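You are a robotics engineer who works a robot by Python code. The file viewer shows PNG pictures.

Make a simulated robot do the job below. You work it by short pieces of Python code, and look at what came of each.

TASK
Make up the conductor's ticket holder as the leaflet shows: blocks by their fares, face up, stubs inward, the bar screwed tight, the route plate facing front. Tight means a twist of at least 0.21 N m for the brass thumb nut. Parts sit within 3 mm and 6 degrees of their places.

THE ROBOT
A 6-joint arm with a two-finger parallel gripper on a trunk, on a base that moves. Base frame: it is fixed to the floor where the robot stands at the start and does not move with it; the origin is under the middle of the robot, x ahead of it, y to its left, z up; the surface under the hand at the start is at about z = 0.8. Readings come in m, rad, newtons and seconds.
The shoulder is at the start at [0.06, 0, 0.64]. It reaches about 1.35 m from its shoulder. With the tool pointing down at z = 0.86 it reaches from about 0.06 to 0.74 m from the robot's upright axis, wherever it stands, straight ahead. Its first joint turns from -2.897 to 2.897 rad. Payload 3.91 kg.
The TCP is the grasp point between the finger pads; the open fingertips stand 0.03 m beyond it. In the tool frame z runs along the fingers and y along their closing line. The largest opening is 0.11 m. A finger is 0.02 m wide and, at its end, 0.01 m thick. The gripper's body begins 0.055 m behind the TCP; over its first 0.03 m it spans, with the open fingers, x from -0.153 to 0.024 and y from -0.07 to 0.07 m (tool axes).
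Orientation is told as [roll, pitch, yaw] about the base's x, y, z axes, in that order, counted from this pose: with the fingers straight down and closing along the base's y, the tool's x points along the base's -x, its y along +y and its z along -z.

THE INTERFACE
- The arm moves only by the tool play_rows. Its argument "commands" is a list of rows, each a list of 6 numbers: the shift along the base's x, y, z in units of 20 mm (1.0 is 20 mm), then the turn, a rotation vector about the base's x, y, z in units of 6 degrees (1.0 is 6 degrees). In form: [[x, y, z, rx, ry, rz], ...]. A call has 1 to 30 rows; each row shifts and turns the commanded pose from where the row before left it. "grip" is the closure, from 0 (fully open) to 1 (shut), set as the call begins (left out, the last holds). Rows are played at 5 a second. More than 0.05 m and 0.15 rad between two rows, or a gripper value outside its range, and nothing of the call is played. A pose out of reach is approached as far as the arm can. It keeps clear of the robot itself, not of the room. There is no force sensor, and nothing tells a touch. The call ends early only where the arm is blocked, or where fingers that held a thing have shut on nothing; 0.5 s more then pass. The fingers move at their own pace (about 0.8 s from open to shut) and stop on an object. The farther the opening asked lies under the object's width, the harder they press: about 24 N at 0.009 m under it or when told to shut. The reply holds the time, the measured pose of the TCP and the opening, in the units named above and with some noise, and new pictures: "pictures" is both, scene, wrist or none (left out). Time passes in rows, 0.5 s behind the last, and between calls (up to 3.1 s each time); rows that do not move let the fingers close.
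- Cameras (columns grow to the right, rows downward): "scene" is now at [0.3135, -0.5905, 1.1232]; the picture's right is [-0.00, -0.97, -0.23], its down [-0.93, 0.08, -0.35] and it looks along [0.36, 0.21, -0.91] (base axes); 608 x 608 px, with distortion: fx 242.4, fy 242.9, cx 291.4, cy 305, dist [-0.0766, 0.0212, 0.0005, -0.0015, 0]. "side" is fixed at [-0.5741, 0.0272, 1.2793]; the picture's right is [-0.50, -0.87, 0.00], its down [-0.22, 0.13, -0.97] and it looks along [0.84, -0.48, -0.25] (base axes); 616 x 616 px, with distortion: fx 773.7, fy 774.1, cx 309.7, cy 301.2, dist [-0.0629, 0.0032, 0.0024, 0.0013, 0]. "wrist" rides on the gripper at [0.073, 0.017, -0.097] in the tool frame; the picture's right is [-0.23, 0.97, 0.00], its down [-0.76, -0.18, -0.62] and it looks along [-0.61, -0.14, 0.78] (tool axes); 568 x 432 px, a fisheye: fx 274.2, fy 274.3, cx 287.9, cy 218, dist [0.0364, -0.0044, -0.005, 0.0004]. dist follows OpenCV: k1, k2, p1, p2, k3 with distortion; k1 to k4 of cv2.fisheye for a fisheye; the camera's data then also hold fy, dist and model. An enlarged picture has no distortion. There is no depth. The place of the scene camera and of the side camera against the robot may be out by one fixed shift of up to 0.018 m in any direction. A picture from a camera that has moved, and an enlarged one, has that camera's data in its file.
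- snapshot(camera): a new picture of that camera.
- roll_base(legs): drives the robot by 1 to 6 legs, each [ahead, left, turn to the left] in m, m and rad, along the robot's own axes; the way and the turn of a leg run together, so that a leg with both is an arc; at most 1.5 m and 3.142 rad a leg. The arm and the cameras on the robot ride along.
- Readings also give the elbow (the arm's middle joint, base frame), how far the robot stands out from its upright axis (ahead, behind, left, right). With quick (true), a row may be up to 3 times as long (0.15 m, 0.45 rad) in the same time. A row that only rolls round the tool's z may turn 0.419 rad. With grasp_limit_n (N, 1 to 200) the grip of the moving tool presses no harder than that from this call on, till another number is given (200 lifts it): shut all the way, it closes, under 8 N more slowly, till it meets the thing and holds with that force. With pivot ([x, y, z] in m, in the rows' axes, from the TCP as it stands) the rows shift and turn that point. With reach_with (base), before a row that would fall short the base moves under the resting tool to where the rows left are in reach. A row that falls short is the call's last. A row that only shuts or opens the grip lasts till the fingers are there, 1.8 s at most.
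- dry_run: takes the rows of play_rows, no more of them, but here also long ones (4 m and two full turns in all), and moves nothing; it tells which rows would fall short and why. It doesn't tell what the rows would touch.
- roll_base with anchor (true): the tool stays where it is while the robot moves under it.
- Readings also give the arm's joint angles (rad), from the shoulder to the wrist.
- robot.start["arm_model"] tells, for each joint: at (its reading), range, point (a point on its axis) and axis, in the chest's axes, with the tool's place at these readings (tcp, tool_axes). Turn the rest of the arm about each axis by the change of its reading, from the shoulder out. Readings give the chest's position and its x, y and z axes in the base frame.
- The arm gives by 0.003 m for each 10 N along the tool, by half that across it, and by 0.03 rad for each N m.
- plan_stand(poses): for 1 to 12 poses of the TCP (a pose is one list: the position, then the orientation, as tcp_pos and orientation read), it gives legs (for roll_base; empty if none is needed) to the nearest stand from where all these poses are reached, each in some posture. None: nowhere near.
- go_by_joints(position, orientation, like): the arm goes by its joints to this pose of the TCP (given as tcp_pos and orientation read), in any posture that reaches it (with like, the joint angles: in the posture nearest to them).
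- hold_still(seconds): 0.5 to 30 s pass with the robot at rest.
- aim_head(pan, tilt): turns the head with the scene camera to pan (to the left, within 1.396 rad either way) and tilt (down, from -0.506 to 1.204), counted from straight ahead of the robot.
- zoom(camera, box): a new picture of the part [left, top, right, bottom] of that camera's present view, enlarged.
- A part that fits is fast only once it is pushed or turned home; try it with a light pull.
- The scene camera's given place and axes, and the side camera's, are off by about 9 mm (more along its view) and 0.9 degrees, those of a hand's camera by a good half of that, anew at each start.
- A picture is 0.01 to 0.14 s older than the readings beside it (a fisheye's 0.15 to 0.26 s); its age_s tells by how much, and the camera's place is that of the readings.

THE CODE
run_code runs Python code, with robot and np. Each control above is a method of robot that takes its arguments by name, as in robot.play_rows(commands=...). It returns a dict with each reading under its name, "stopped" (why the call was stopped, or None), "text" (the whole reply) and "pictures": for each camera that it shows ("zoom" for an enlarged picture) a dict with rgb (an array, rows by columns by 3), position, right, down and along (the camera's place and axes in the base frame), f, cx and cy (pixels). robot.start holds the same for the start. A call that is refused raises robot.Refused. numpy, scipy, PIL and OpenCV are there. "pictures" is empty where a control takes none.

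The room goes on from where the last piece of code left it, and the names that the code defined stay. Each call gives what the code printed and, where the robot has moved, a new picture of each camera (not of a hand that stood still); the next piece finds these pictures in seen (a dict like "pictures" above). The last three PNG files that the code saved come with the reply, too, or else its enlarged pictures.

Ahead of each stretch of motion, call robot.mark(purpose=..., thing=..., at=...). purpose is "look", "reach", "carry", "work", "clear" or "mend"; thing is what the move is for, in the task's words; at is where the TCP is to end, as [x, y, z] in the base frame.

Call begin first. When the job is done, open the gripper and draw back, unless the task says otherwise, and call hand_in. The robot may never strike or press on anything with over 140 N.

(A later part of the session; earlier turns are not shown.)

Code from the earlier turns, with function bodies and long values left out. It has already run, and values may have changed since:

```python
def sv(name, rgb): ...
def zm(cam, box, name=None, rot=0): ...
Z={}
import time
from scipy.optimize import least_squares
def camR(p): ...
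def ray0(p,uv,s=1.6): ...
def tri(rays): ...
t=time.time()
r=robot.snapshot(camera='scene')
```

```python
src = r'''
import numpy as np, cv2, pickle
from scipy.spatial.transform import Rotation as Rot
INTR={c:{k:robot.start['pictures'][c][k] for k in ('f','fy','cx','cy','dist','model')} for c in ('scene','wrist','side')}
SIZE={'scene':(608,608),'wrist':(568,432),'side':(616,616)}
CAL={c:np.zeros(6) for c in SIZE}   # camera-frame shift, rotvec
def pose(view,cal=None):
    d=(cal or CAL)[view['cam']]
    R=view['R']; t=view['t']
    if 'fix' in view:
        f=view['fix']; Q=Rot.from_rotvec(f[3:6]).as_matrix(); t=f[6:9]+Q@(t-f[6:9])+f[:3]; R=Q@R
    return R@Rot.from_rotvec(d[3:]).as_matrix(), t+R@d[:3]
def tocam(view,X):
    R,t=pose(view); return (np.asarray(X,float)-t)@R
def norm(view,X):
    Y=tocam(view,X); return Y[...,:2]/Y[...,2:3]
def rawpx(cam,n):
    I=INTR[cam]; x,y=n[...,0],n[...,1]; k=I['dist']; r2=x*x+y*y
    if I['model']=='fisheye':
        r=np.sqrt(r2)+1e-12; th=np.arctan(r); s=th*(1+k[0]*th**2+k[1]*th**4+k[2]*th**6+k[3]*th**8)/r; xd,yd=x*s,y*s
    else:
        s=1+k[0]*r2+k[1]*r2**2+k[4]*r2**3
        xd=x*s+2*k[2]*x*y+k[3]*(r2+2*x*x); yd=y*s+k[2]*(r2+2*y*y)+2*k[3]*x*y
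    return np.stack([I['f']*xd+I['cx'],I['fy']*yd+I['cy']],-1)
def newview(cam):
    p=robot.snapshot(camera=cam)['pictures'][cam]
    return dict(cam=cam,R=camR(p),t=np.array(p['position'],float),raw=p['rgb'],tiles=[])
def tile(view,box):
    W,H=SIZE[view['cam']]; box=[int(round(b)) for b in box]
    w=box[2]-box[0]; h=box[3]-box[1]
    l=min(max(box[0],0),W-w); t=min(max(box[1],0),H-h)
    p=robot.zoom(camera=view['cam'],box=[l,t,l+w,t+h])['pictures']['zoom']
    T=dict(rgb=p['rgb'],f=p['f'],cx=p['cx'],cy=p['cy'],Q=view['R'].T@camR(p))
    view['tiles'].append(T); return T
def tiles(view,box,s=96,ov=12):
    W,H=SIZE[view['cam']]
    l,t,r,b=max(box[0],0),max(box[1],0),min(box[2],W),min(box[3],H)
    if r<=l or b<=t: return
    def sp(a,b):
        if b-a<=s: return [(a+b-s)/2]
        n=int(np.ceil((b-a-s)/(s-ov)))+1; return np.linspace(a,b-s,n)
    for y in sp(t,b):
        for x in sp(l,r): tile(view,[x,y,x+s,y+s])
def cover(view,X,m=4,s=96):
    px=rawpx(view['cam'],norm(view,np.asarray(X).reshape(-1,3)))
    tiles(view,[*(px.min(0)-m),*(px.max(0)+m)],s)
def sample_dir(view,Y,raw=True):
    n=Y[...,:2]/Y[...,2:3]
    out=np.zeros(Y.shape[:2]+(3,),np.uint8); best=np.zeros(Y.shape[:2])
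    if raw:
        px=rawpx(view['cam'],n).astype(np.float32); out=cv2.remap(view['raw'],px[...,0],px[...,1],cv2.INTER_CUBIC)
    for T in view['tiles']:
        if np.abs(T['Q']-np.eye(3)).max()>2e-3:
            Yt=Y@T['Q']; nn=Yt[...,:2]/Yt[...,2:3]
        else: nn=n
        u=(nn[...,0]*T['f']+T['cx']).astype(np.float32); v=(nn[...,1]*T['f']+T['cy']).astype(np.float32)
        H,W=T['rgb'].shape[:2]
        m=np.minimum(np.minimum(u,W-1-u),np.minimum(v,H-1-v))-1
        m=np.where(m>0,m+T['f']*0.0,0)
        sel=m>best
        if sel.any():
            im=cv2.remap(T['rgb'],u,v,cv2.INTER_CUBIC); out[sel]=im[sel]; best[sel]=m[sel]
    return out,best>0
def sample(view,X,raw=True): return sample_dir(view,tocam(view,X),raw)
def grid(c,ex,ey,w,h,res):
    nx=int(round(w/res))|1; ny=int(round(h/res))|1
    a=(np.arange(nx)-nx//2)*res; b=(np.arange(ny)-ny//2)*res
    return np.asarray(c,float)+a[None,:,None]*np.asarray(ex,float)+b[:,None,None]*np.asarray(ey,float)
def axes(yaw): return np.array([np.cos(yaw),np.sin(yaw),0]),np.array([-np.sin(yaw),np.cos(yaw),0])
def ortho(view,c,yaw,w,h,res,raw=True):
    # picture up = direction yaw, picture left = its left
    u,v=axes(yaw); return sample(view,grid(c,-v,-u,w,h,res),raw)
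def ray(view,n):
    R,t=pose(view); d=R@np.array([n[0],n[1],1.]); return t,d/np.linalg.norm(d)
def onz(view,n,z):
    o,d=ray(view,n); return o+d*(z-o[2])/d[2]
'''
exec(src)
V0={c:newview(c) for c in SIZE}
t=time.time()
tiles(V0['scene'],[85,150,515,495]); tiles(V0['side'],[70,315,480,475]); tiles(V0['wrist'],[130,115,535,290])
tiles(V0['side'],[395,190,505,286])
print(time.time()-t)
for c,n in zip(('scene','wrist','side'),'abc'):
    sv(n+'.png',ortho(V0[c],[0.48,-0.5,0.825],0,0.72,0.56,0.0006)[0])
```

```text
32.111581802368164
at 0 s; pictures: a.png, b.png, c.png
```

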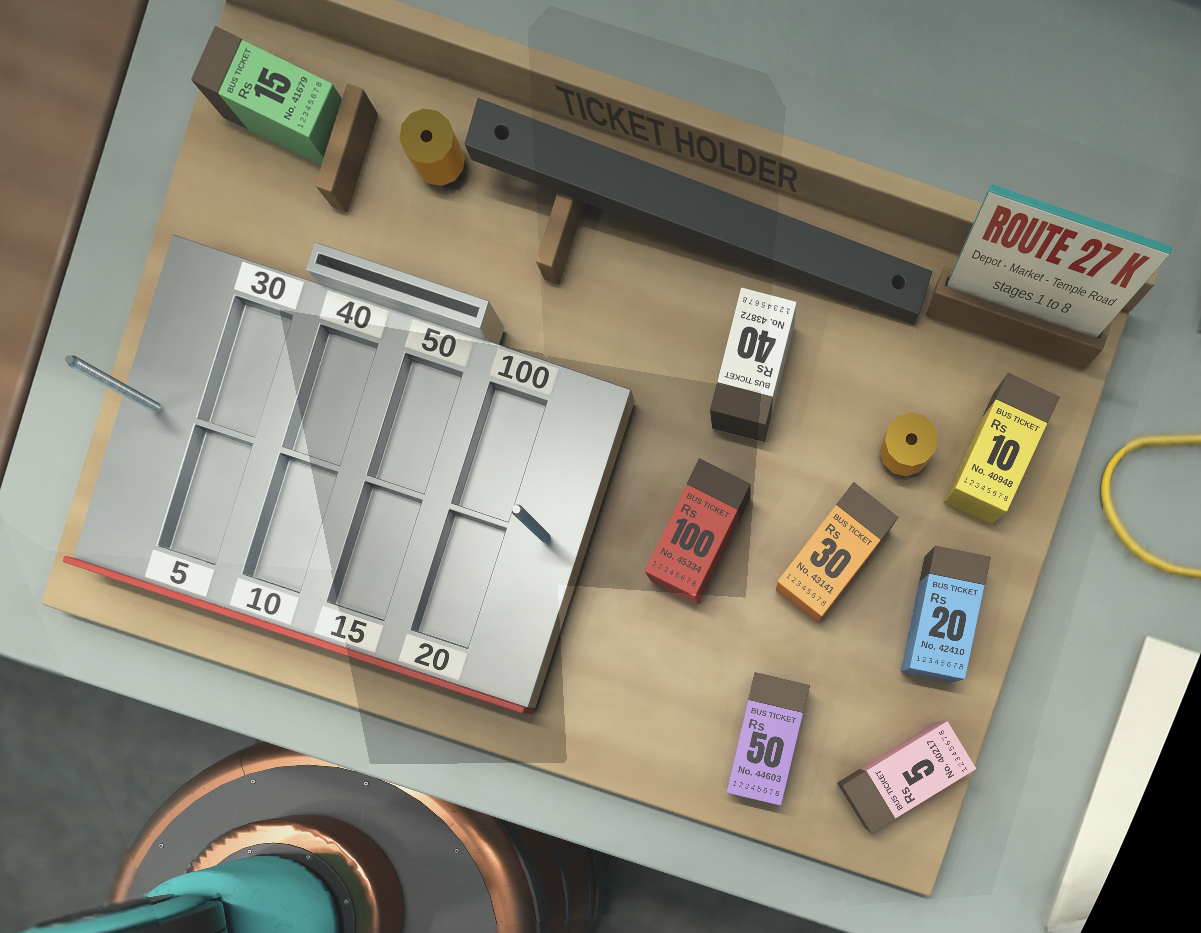

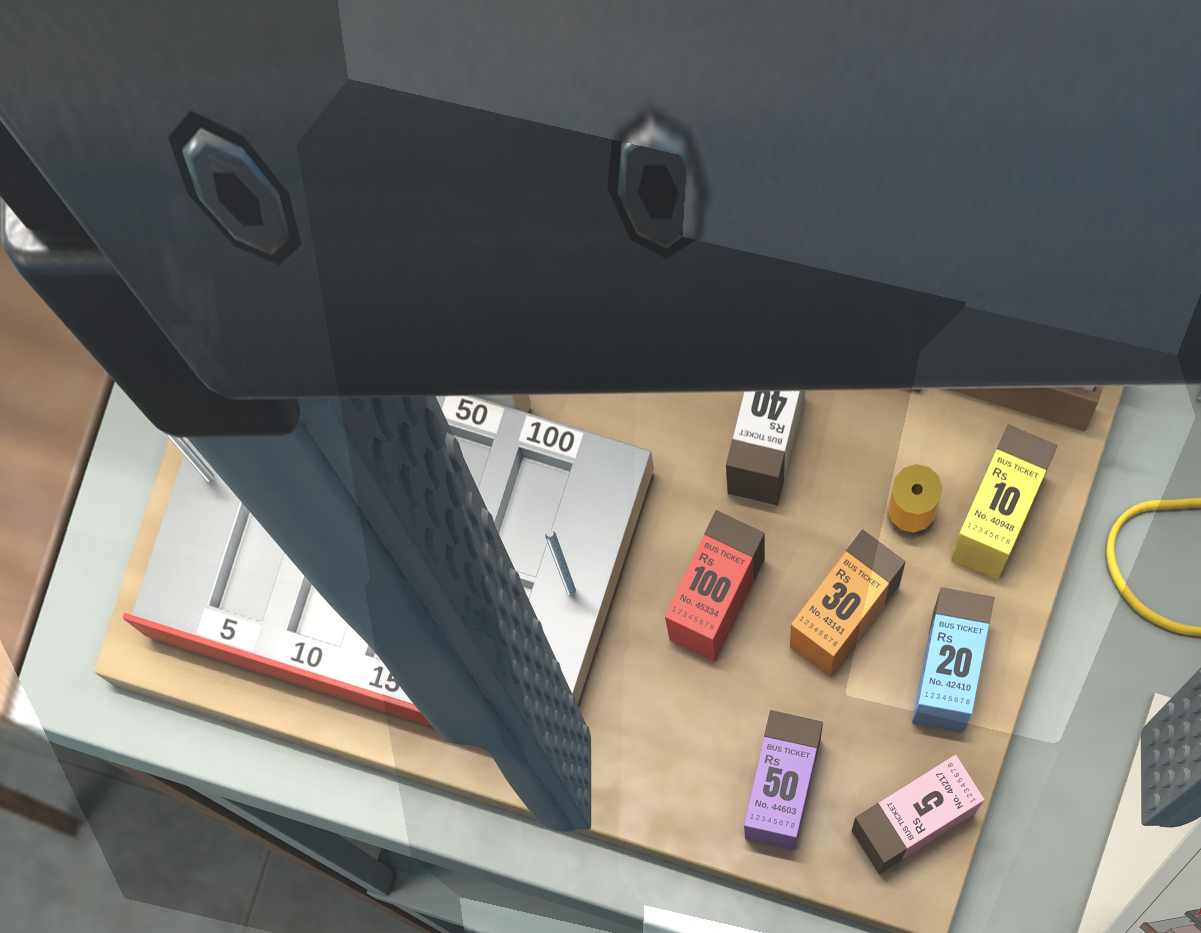

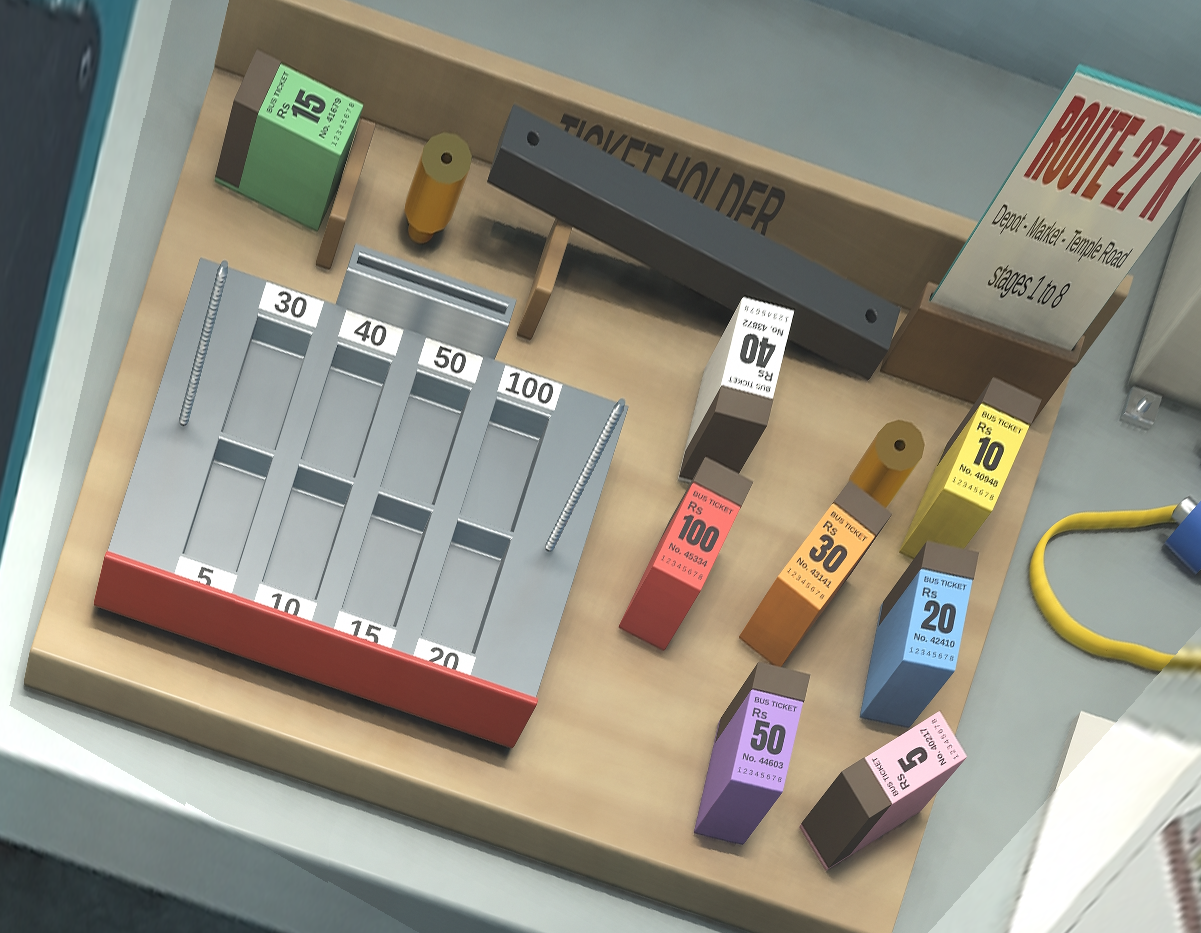

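```python
src2=r'''
LM={}   # name -> dict(X, ref view, ref n, yaw, w, h, group)
OBS=[]  # (view, name, n, sigma)
def gray(im): return cv2.GaussianBlur(cv2.cvtColor(im,cv2.COLOR_RGB2GRAY).astype(np.float32),(0,0),1.2)
def match_t(T,view,c,yaw,search,res=0.00015,motion=cv2.MOTION_AFFINE):
    h,w=T.shape[0]*res,T.shape[1]*res
    im,ok=ortho(view,c,yaw,w+2*search,h+2*search,res); I=gray(im)
    r=cv2.matchTemplate(I,T,cv2.TM_CCOEFF_NORMED); _,sc,_,(x,y)=cv2.minMaxLoc(r)
    Wm=np.array([[1,0,x],[0,1,y]],np.float32)
    try: sc,Wm=cv2.findTransformECC(T,I,Wm,motion,(3,100,1e-6),None,1)
    except cv2.error: return None
    if ok[y:y+T.shape[0],x:x+T.shape[1]].mean()<0.98: return None
    q=Wm@np.array([T.shape[1]//2,T.shape[0]//2,1.]); u,v=axes(yaw)
    X=np.asarray(c)-v*(q[0]-I.shape[1]//2)*res-u*(q[1]-I.shape[0]//2)*res
    return X,sc,Wm
def templ(name,res=0.00015):
    L=LM[name]; c=onz(L['view'],L['n'],L['X'][2])
    return gray(ortho(L['view'],c,L['yaw'],L['w'],L['h'],res)[0])
def observe(view,names,search=0.01,minsc=0.93,verbose=True):
    out=[]
    for name in names:
        L=LM[name]
        if L['view'] is view: continue
        OBS[:]=[o for o in OBS if not(o[0] is view and o[1]==name)]
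        if tocam(view,L['X'])[2]<0.02: continue
        m=match_t(templ(name),view,L['X'],L['yaw'],search)
        if m is None or m[1]<minsc: out.append(f"{name}:x{'' if m is None else round(m[1],2)}"); continue
        OBS.append((view,name,norm(view,m[0]),1.)); d=(m[0]-L['X'])*1000
        out.append(f"{name}:{m[1]:.2f}({d[0]:.1f},{d[1]:.1f})")
    if verbose: print(view['cam'],' '.join(out))
def addlm(name,view,X,yaw,w,h,group=None):
    n=norm(view,X); LM[name]=dict(X=np.array(X,float),view=view,n=n,yaw=yaw,w=w,h=h,group=group)
    OBS[:]=[o for o in OBS if o[1]!=name]; OBS.append((view,name,n,1.))
'''
exec(src2)
def opx(u,v): return np.array([0.48-(v-466)*0.0006,-0.5-(u-600)*0.0006,0.825])
HY=np.radians(-18.3)
for n,(u,v) in {'30':(268,286),'40':(352,315),'50':(438,343),'100':(523,373),'5':(180,573),'10':(263,601),'15':(348,629),'20':(432,658)}.items():
    addlm('L'+n,V0['scene'],opx(u,v),HY,0.032 if n=='100' else 0.026,0.0155,'lab')
BP={'100':((699,459),(750,482),(645,573),(696,595)),'30':((854,482),(898,517),(776,579),(820,614)),'20':((934,546),(990,556),(911,668),(965,679)),'10':((1009,373),(1060,397),(956,485),(1006,509)),'50':((755,673),(809,685),(727,793),(781,806)),'5':((876,825),(848,779),(976,768),(947,721)),'40':((769,423),(715,411),(796,301),(742,288)),'15':((191,77),(217,26),(314,135),(340,97))}
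for n,P in BP.items():
    P=np.array([opx(*q) for q in P]); d=P[:2].mean(0)-P[2:].mean(0); yaw=np.arctan2(d[1],d[0])
    print(n,P.mean(0),np.degrees(yaw),np.linalg.norm(d))
    addlm('B'+n,V0['scene'],P.mean(0)-axes(yaw)[0]*0.008,yaw,0.027,0.048,'blk')
observe(V0['side'],list(LM),0.025,0.8)
for L in LM.values(): L['X']=onz(L['view'],L['n'],0.845)
observe(V0['wrist'],list(LM),0.025,0.8)
# finger tips in the wrist and side cameras
def virt(view,X,fov,N=900,up=None):
    Y=tocam(view,X); a=Y/np.linalg.norm(Y); d=np.array([0,1.,0]) if up is None else -(np.asarray(up,float)@pose(view)[0])
    r=np.cross(d,a); r/=np.linalg.norm(r); d=np.cross(a,r); s=fov/np.linalg.norm(Y)/N
    g=(np.arange(N)-N//2)*s; D=a+g[None,:,None]*r+g[:,None,None]*d
    def back(u,v): y=a+(u-N//2)*s*r+(v-N//2)*s*d; return y[:2]/y[2]
    def fwd(X): Y=tocam(view,X); return np.stack([Y@r/(Y@a)/s+N//2,Y@d/(Y@a)/s+N//2],-1)
    return sample_dir(view,D)[0],back,fwd
tcp0=np.array(robot.start['tcp_pos'])
A1=virt(V0['wrist'],tcp0+[0,0.058,-0.02],0.05,700);A2=virt(V0['wrist'],tcp0+[0,-0.058,-0.02],0.05,700)
sv('a.png',np.hstack([A2[0],A1[0]]))
B1=virt(V0['side'],tcp0+[0,0.058,-0.02],0.08,700);B2=virt(V0['side'],tcp0+[0,-0.058,-0.02],0.08,700)
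sv('b.png',np.hstack([B1[0],B2[0]]))
```

```text
100 [ 0.4432 -0.5585  0.825 ] -25.443746711511267 0.0754146537484592
30 [ 0.4308 -0.6422  0.825 ] -38.80358657089565 0.07468252807718813
20 [ 0.3922 -0.71    0.825 ] -11.084891292242407 0.07489732972543149
10 [ 0.495  -0.7447  0.825 ] -25.5328064855122 0.07447314952383839
50 [ 0.316  -0.6008  0.825 ] -13.08140221405424 0.07422620830946434
5 [ 0.2956 -0.687   0.825 ] 120.0231640604579 0.06895172224099987
40 [ 0.5462 -0.5933  0.825 ] 167.5702769815455 0.07526413488508311
15 [ 0.7093 -0.2993  0.825 ] 62.32792177724126 0.08333144664530907
side L30:0.99(-11.5,-13.4) L40:0.98(-11.1,-10.1) L50:0.97(-10.3,-6.7) L100:0.99(-9.5,-3.5) L5:x0.73 L10:0.82(-2.5,-12.2) L15:x0.8 L20:x0.78 B100:0.98(2.6,-3.7) B30:0.98(2.7,1.3) B20:0.99(4.1,5.4) B10:0.98(-0.7,8.6) B50:0.99(7.5,-1.7) B5:0.99(7.6,3.6) B40:0.98(-3.7,-0.6) B15:0.98(-12.2,-21.4)
wrist L30:x0.53 L40:x0.33 L50:x0.29 L100:x0.31 L5:x0.69 L10:x0.39 L15:x0.43 L20:x0.37 B100:x0.5 B30:x0.56 B20:x0.44 B10:0.99(-36.2,-3.0) B50:x0.58 B5:x0.47 B40:x B15:x0.26
at 0 s; pictures: a.png, b.png
```

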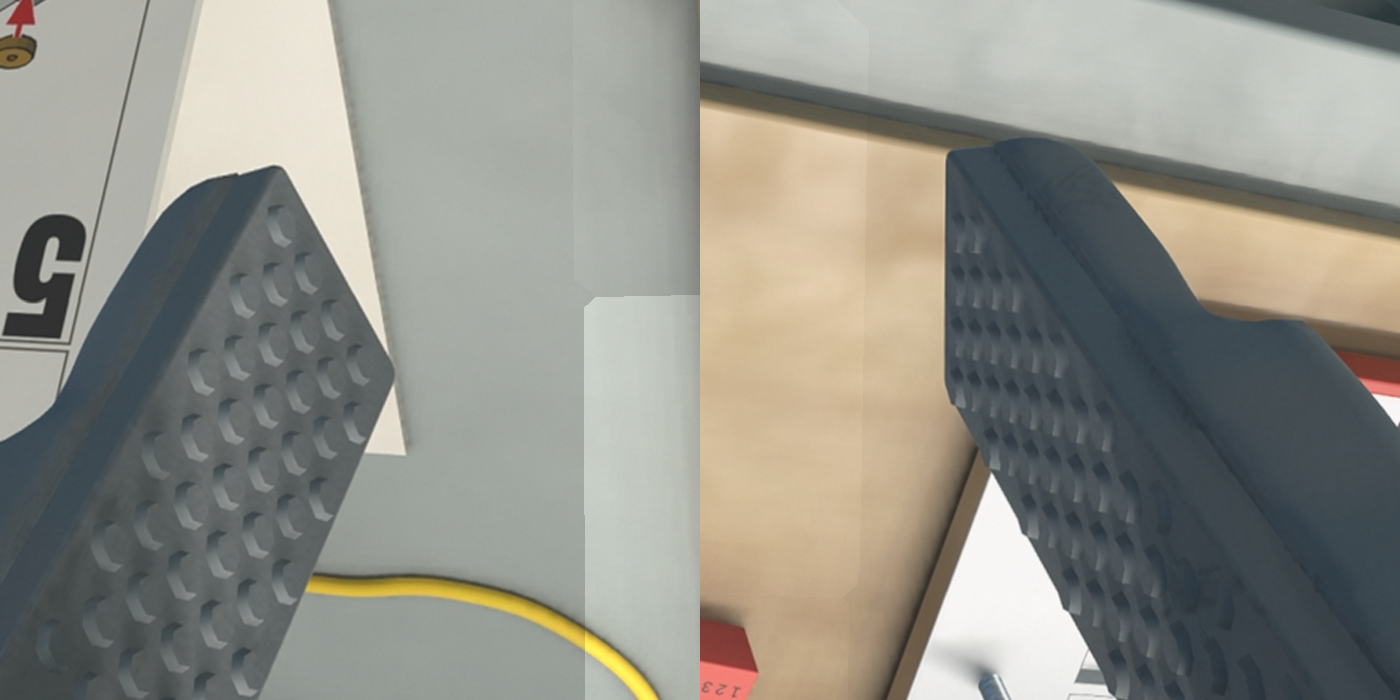

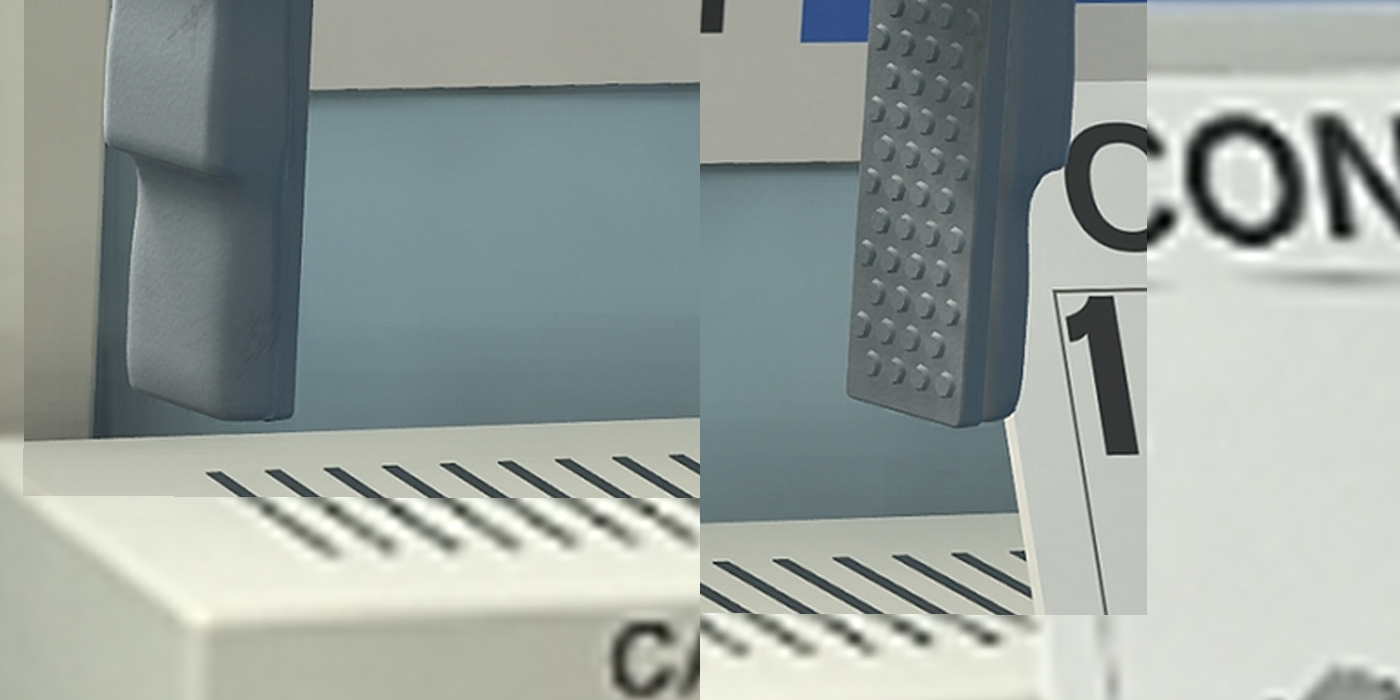

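```python
for L in LM.values(): L['X']=onz(L['view'],L['n'],0.80)
observe(V0['wrist'],list(LM),0.02,0.93)
OBS[:]=[o for o in OBS if not(o[0] is V0['side'] and o[1]=='L10')]
R0=np.diag([-1.,1,-1])
def toolR(o): return Rot.from_euler('xyz',o).as_matrix()@R0
STANDS=[]
def mkstand(r,views):
    S=dict(p=np.array(r['tcp_pos']),R=toolR(r['orientation']),views=views,open=r['opening'],fix=np.r_[np.zeros(6),r['tcp_pos']],q=r['joint angles'])
    for c,v in views.items():
        v['stand']=S
        if c!='side': v['fix']=S['fix']
    STANDS.append(S); return S
S0=mkstand(robot.start,V0)
def toolpose(S):
    f=S['fix']; return Rot.from_rotvec(f[3:6]).as_matrix()@S['R'],S['p']+f[:3]
FOBS=[(V0['wrist'],[0.01,-0.055,0.03],A2[1](278,163)),(V0['wrist'],[-0.01,-0.055,0.03],A2[1](397,373)),(V0['wrist'],[0.01,0.055,0.03],A1[1](247,150)),(V0['wrist'],[-0.01,0.055,0.03],A1[1](245,390)),
(V0['side'],[0.01,0.055,0.03],B1[1](293,418)),(V0['side'],[0.01,-0.055,0.03],B2[1](261,428)),(V0['side'],[-0.01,-0.055,0.03],B2[1](146,398))]
src3=r'''
def BA(sp=0.0004,sr=0.001,sf=0.0003,verbose=True):
    names=list(LM); groups=sorted({L['group'] for L in LM.values() if L['group']}); cams=['scene','wrist','side']
    idx={n:i for i,n in enumerate(names)}
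    byv={}
    for v,n,q,s in OBS: byv.setdefault(id(v),[v,[],[],[]]); e=byv[id(v)]; e[1].append(idx[n]); e[2].append(q); e[3].append(s)
    x0=np.r_[np.concatenate([CAL[c] for c in cams]),np.concatenate([LM[n]['X'] for n in names]),np.concatenate([S['fix'][:6] for S in STANDS])]
    def put(x):
        for i,c in enumerate(cams): CAL[c]=x[6*i:6*i+6].copy()
        X=x[18:18+3*len(names)].reshape(-1,3); k=18+3*len(names)
        for i,S in enumerate(STANDS): S['fix'][:6]=x[k+6*i:k+6*i+6]
        return X
    def res(x,parts=False):
        X=put(x); r=[]
        for v,i,q,s in byv.values():
            Y=tocam(v,X[i]); q=np.c_[np.array(q),np.ones(len(q))]; q/=np.linalg.norm(q,axis=1)[:,None]
            r.append((np.cross(Y,q)/(0.00007*np.array(s)[:,None])).ravel())
        r1=np.concatenate(r); r=[]
        for v,P,q in FOBS:
            R,p=toolpose(v['stand']); Y=tocam(v,p+R@np.array(P)); q=np.r_[q,1]; r.append(np.cross(Y,q/np.linalg.norm(q))/sf)
        r2=np.concatenate(r); r=[]
        for g in groups:
            z=np.array([X[idx[n],2] for n in names if LM[n]['group']==g]); r.append((z-z.mean())/0.0001)
        r3=np.concatenate(r); r=[]
        for c,k in zip(cams,(1,.55,1)): r+= [CAL[c][:3]/(0.009*k),CAL[c][3:]/(0.012*k)]
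        for S in STANDS: r+=[S['fix'][:3]/sp,S['fix'][3:6]/sr]
        r4=np.concatenate(r)
        return (r1,r2,r3,r4) if parts else np.r_[r1,r2,r3,r4]
    s=least_squares(res,x0,x_scale=1e-3,loss='soft_l1',f_scale=3); X=put(s.x)
    for n in names: LM[n]['X']=X[idx[n]].copy()
    sd=np.sqrt(np.diag(np.linalg.pinv(s.jac.T@s.jac)))
    P=res(s.x,True)
    if verbose:
        print('rms',[round(float(np.sqrt((p**2).mean())),2) for p in P],'max',[round(float(np.abs(p).max()),1) for p in P])
        for i,c in enumerate(cams): print(c,np.round(CAL[c]*1000,2),'+-',np.round(sd[6*i:6*i+6]*1000,2))
        print('lm sd',sd[18:21]*1000)
    return P
'''
exec(src3)
P=BA(); print(P[1])
for n,L in LM.items(): print(n,L['X'])
```

```text
wrist L30:x0.27 L40:x0.33 L50:x0.27 L100:x0.28 L5:x0.53 L10:x0.34 L15:x0.8 L20:x0.3 B100:0.99(-16.4,-11.4) B30:0.99(-14.0,-5.8) B20:0.99(-9.7,-2.0) B10:0.99(-17.0,1.9) B50:1.00(-6.4,-9.4) B5:1.00(-4.6,-4.3) B40:x0.35 B15:x0.12
rms [0.18, 0.61, 0.1, 0.83] max [0.5, 1.4, 0.2, 2.3]
scene [  5.84  20.37   6.6  -19.43   3.67  -6.04] +- [0.43 0.77 0.36 1.68 1.65 2.34]
wrist [ 2.82 -0.94  5.86 -3.1   7.96  6.3 ] +- [0.38 0.29 0.37 1.58 2.13 1.98]
side [ 8.82  4.02  7.69 -0.54  7.46 -9.03] +- [2.49 0.9  3.61 0.76 2.63 0.74]
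lm sd [1.7366 1.7071 1.1036]
[-1.4093  0.1287 -0.5884  0.7738 -0.2409  0.2778 -0.5541  0.2242  0.274   0.7921  0.3423 -0.2356  0.5097 -0.3939 -0.0846  0.4704 -0.1921 -0.1169 -1.2432
  1.0701  0.3188]
L30 [ 0.5426 -0.3254  0.8279]
L40 [ 0.5274 -0.3716  0.8279]
L50 [ 0.5127 -0.419   0.8279]
L100 [ 0.4968 -0.4661  0.8279]
L5 [ 0.3843 -0.2751  0.8279]
L10 [ 0.3692 -0.321   0.8279]
L15 [ 0.354  -0.3683  0.8279]
L20 [ 0.3382 -0.4152  0.8279]
B100 [ 0.4044 -0.561   0.8322]
B30 [ 0.3946 -0.6368  0.8322]
B20 [ 0.3584 -0.7032  0.8322]
B10 [ 0.4534 -0.7319  0.8322]
B50 [ 0.287  -0.6026  0.8322]
B5 [ 0.2798 -0.691   0.8322]
B40 [ 0.5118 -0.5969  0.8322]
B15 [ 0.6433 -0.3354  0.8322]
at 0 s; pictures: none, as the robot has not moved
```

```python
d=(LM['L30']['X']+LM['L5']['X']-LM['L100']['X']-LM['L20']['X']); HY=np.arctan2(d[1],d[0])-np.pi/2
HC=np.mean([LM[n]['X'] for n in LM if n[0]=='L'],0); print(np.degrees(HY),HC,np.linalg.norm(d)/6)
sv('a.png',ortho(V0['scene'],HC,HY,0.30,0.24,0.0002)[0])
ims=[ortho(V0['scene'],LM['B'+n]['X']+axes(LM['B'+n]['yaw'])[0]*0.008,LM['B'+n]['yaw'],0.06,0.09,0.0002)[0] for n in BP]
sv('b.png',np.vstack([np.hstack(ims[:4]),np.hstack(ims[4:])]))
sv('c.png',ortho(V0['side'],HC,HY,0.30,0.24,0.0002)[0])
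```

```text
-18.098569805750575 [ 0.4406 -0.3702  0.8279] 0.04924633469040867
at 0 s; pictures: a.png, b.png, c.png
```

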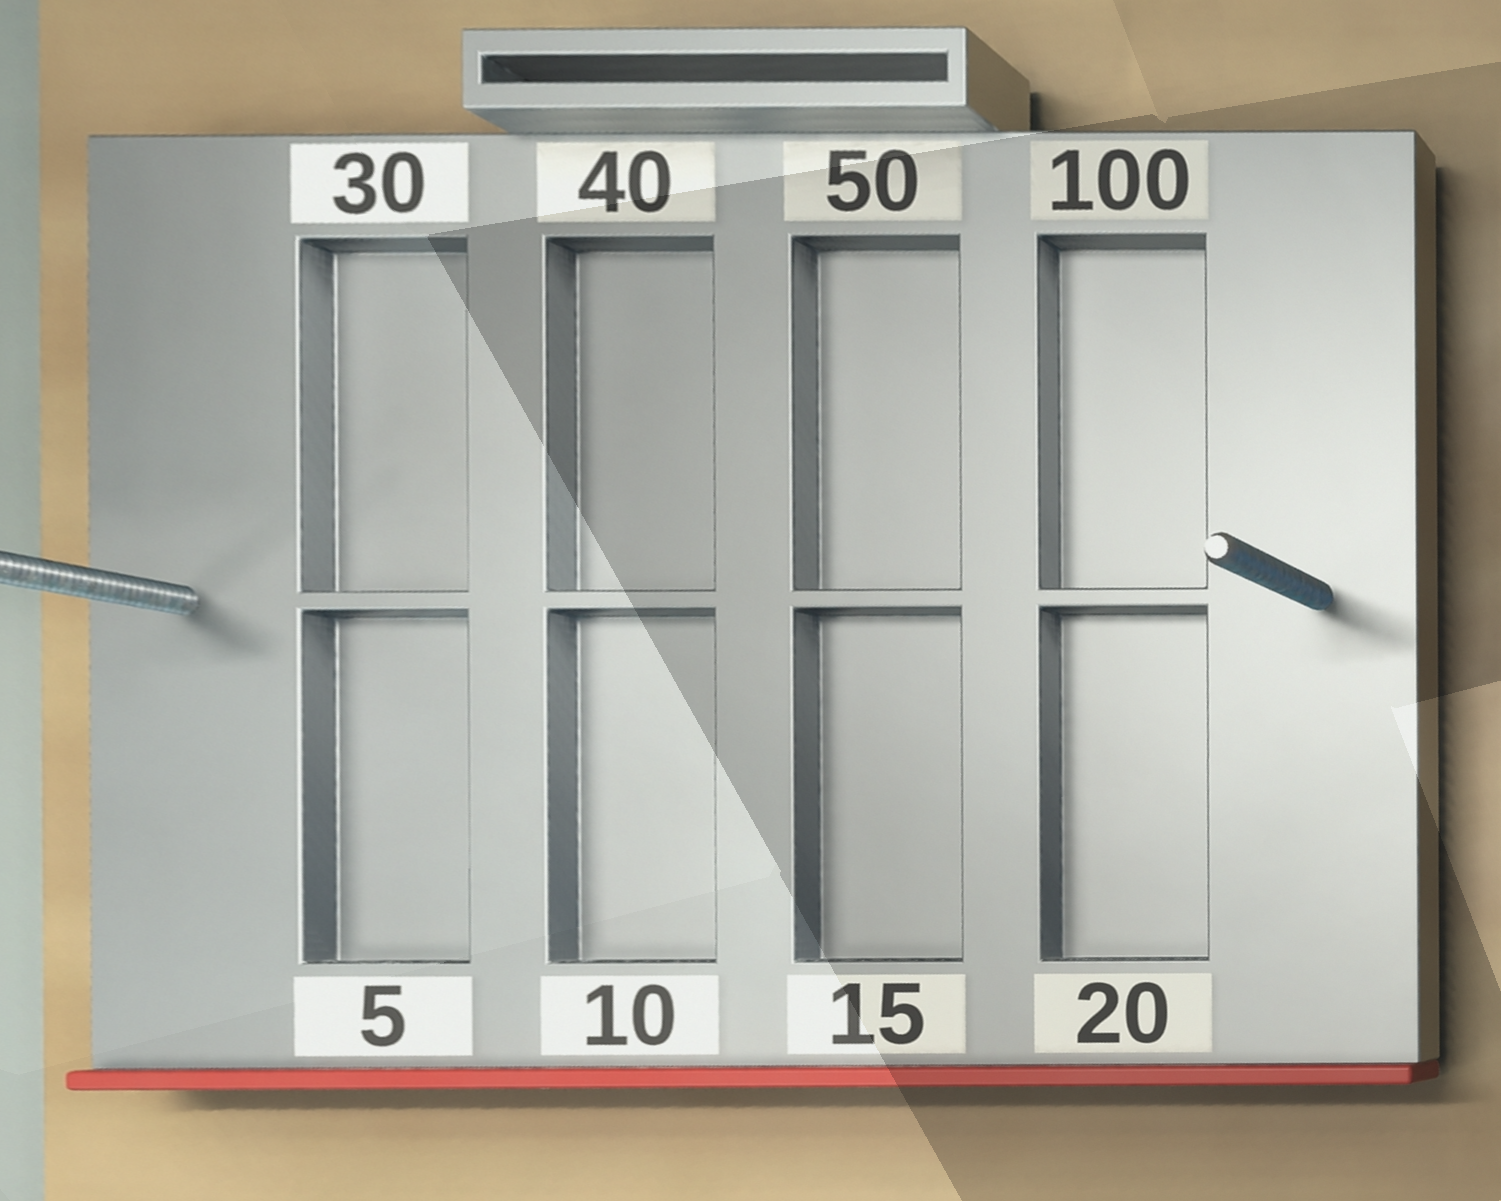

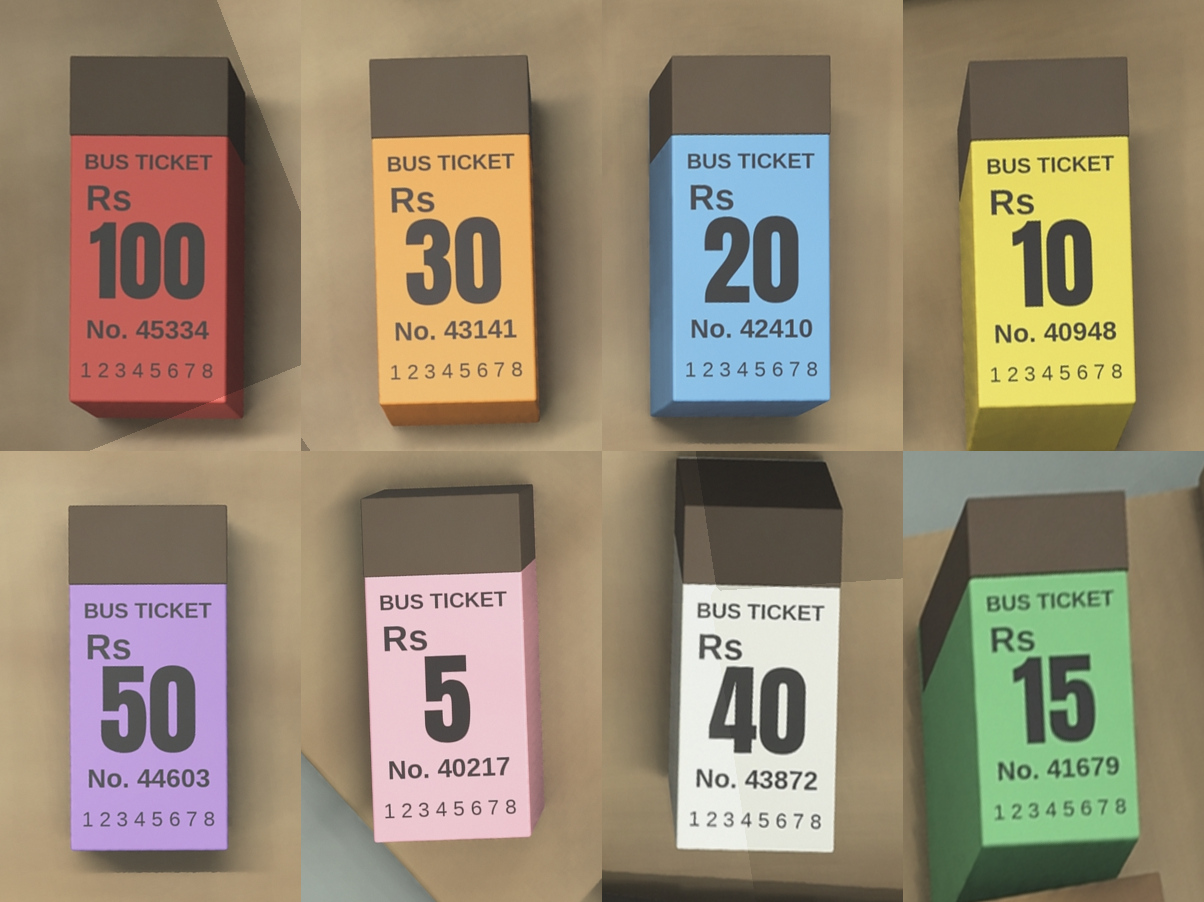

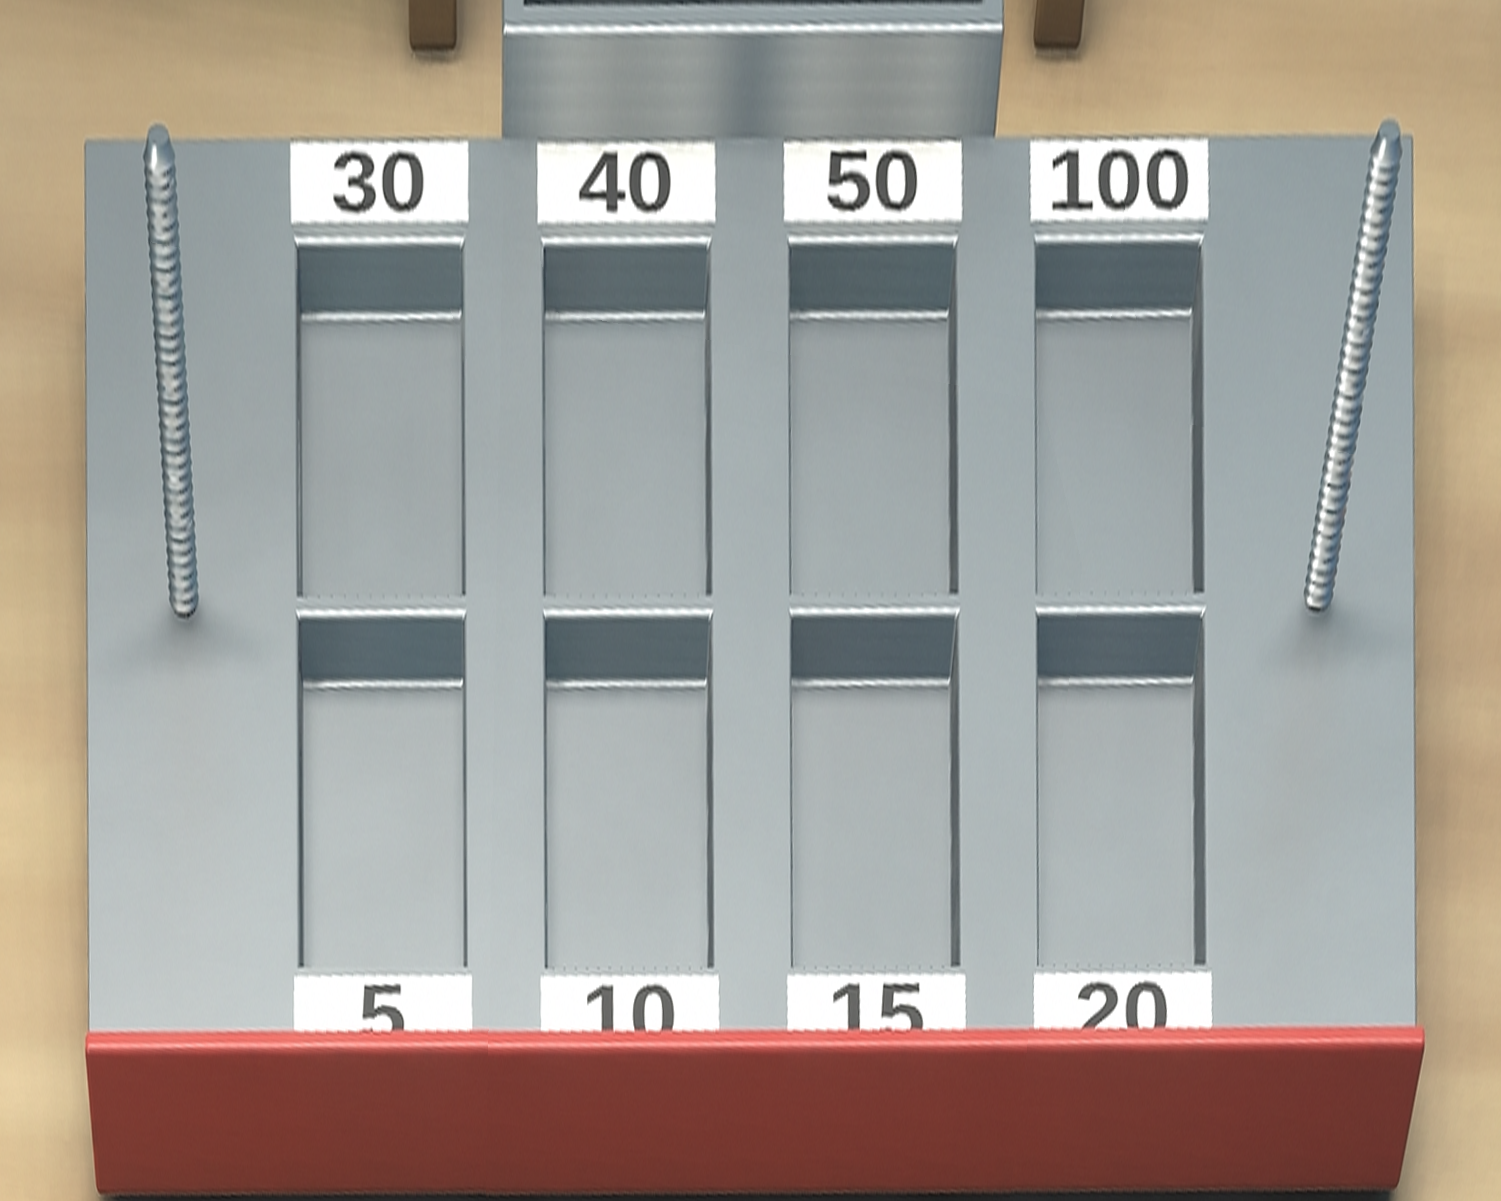

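```python
u,v=axes(HY)
def hpx(a,b): return HC-v*(a-750)*0.0002-u*(b-600)*0.0002
c30,c100,c5,c20=map(np.array,[(379.1,183.1),(1119.6,180.1),(383.1,1016.1),(1123.1,1012.9)])
for i,(nb,nf) in enumerate(zip(['30','40','50','100'],['5','10','15','20'])):
    addlm('L'+nb,V0['scene'],hpx(*(c30+(c100-c30)*i/3)),HY+np.radians(.25),0.032 if nb=='100' else 0.024,0.0146,'lab')
    addlm('L'+nf,V0['scene'],hpx(*(c5+(c20-c5)*i/3)),HY+np.radians(.25),0.024,0.0146,'lab')
# block frames by the text that all blocks share
L=LM['B50']; u,v=axes(L['yaw']); c50=L['X']+u*0.008-v*(148.25-150)*0.0002-u*(226.8-225)*0.0002; y50=L['yaw']+np.radians(0.25)
res=0.0001
T=gray(ortho(V0['scene'],c50,y50,0.05,0.08,res)[0]); T1=T[240:300,110:391]; T2=T[650:720,110:391]
T1=T[240:301,110:391]; T2=T[650:721,110:391]; o1=(400-270)*res; o2=(400-685)*res
for n in BP:
    L=LM['B'+n]; c=L['X']+axes(L['yaw'])[0]*0.008; yaw=L['yaw']
    for it in range(2):
        a=match_t(T1,V0['scene'],c+axes(yaw)[0]*o1,yaw,0.004,res,cv2.MOTION_TRANSLATION); b=match_t(T2,V0['scene'],c+axes(yaw)[0]*o2,yaw,0.004,res,cv2.MOTION_TRANSLATION)
        d=a[0]-b[0]; yaw=np.arctan2(d[1],d[0]); c=(a[0]+b[0])/2-axes(yaw)[0]*(o1+o2)/2
    print(n,c,round(np.degrees(yaw),2),round(np.linalg.norm(d)/(o1-o2),4),round(a[1],2),round(b[1],2))
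    addlm('B'+n,V0['scene'],c-axes(yaw)[0]*0.008,yaw,0.028,0.049,'blk')
observe(V0['side'],[n for n in LM if n not in('L5','L10','L15','L20')],0.004,0.9); observe(V0['wrist'],list(LM),0.004)
P=BA()
def front(view,c,yaw,w,h,res):
    u,v=axes(yaw); im=sample(view,grid(c,-v,[0,0,-1],w,h,res))[0].copy(); return im
def rule(im,res,step=0.005):
    im=im.copy(); H,W=im.shape[:2]
    for k in range(-60,61):
        y=int(round(H//2+k*step/res)); x=int(round(W//2+k*step/res)); l=25 if k==0 else 10
        cv2.line(im,(0,y),(l,y),(255,0,0),1); cv2.line(im,(x,0),(x,l),(255,0,0),1)
    cv2.drawMarker(im,(W//2,H//2),(0,255,0),cv2.MARKER_CROSS,14,1)
    return im
def holder():
    global HC,HY
    g=lambda *a: np.mean([LM['L'+n]['X'] for n in a],0)
    d=g('30','5')-g('100','20'); e=g('30','40','50','100')-g('5','10','15','20')
    HY=(np.arctan2(d[1],d[0])-np.pi/2+np.arctan2(e[1],e[0]))/2; HC=np.mean([LM[n]['X'] for n in LM if n[0]=='L'],0)
    return HC,np.degrees(HY),np.linalg.norm(d)/3,np.linalg.norm(e)
print(holder())
def H2W(a,b,z=0): u,v=axes(HY); return HC+u*a+v*b+np.array([0,0,z])
def W2H(X): u,v=axes(HY); d=np.asarray(X)-HC; return np.array([d@u,d@v,d[2]])
L=LM['B50']
i1=rule(front(V0['side'],L['X']-axes(L['yaw'])[0]*(0.0345-0.008),L['yaw'],0.05,0.06,0.0001),0.0001)
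i2=rule(front(V0['side'],H2W(-0.0017,-0.0246),HY,0.05,0.06,0.0001),0.0001)
i3=rule(front(V0['side'],H2W(0,-0.1133,0.02),HY,0.03,0.06,0.0001),0.0001)
i4=rule(front(V0['side'],H2W(0,0.1133,0.02),HY,0.03,0.06,0.0001),0.0001)
sv('a.png',np.hstack([i1,i2,i3,i4]))
sv('b.png',rule(ortho(V0['scene'],H2W(0.17,0,0.004),HY,0.30,0.14,0.0002)[0],0.0002,0.01))
sv('c.png',rule(ortho(V0['scene'],c50,y50,0.05,0.08,res)[0],res))
```

```text
100 [ 0.411  -0.5638  0.8322] -25.88 0.9991 1.0 1.0
30 [ 0.3999 -0.6415  0.8322] -37.28 0.9985 1.0 1.0
20 [ 0.3657 -0.7045  0.8322] -10.88 0.999 1.0 1.0
10 [ 0.4594 -0.7347  0.8322] -23.92 0.9984 1.0 1.0
50 [ 0.2945 -0.6039  0.8322] -12.83 1.0 1.0 1.0
5 [ 0.274  -0.6832  0.8322] 122.0 0.9985 1.0 1.0
40 [ 0.5049 -0.5939  0.8322] 166.12 0.9991 0.99 0.98
15 [ 0.6479 -0.3269  0.8322] 65.09 0.9995 0.96 0.94
side L30:0.99(0.1,-0.0) L40:0.98(-0.1,-0.0) L50:0.97(-0.0,-0.0) L100:0.99(-0.0,0.0) B100:0.99(0.1,0.0) B30:0.99(0.0,-0.0) B20:0.99(-0.0,0.0) B10:0.98(0.0,-0.0) B50:0.99(-0.0,-0.0) B5:0.99(0.1,-0.0) B40:0.98(0.0,0.0) B15:0.98(0.0,-0.0)
wrist L30:x L40:x0.44 L50:0.97(0.1,-0.0) L100:0.99(0.1,-0.0) L5:0.99(0.1,-0.1) L10:0.99(0.0,-0.1) L15:x0.6 L20:x B100:0.99(0.1,-0.0) B30:0.98(-0.0,-0.0) B20:0.99(0.0,0.0) B10:0.99(0.0,0.0) B50:1.00(0.0,-0.0) B5:1.00(-0.0,-0.0) B40:x B15:x0.15
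rms [0.18, 0.62, 0.1, 0.83] max [0.6, 1.4, 0.2, 2.3]
scene [  5.85  20.6    6.58 -19.18   3.86  -5.91] +- [0.4  0.6  0.36 1.39 1.49 2.28]
wrist [ 2.88 -0.89  5.85 -2.8   7.72  6.26] +- [0.34 0.26 0.35 1.32 1.99 1.95]
side [ 8.74  4.01  8.39 -0.53  7.7  -8.98] +- [2.48 0.82 3.36 0.66 2.61 0.73]
lm sd [1.5773 1.6336 1.0345]
(array([ 0.4407, -0.3708,  0.8281]), np.float64(-17.858212439702875), np.float64(0.04930900770021354), np.float64(0.16644868335577784))
at 0 s; pictures: a.png, b.png, c.png
```

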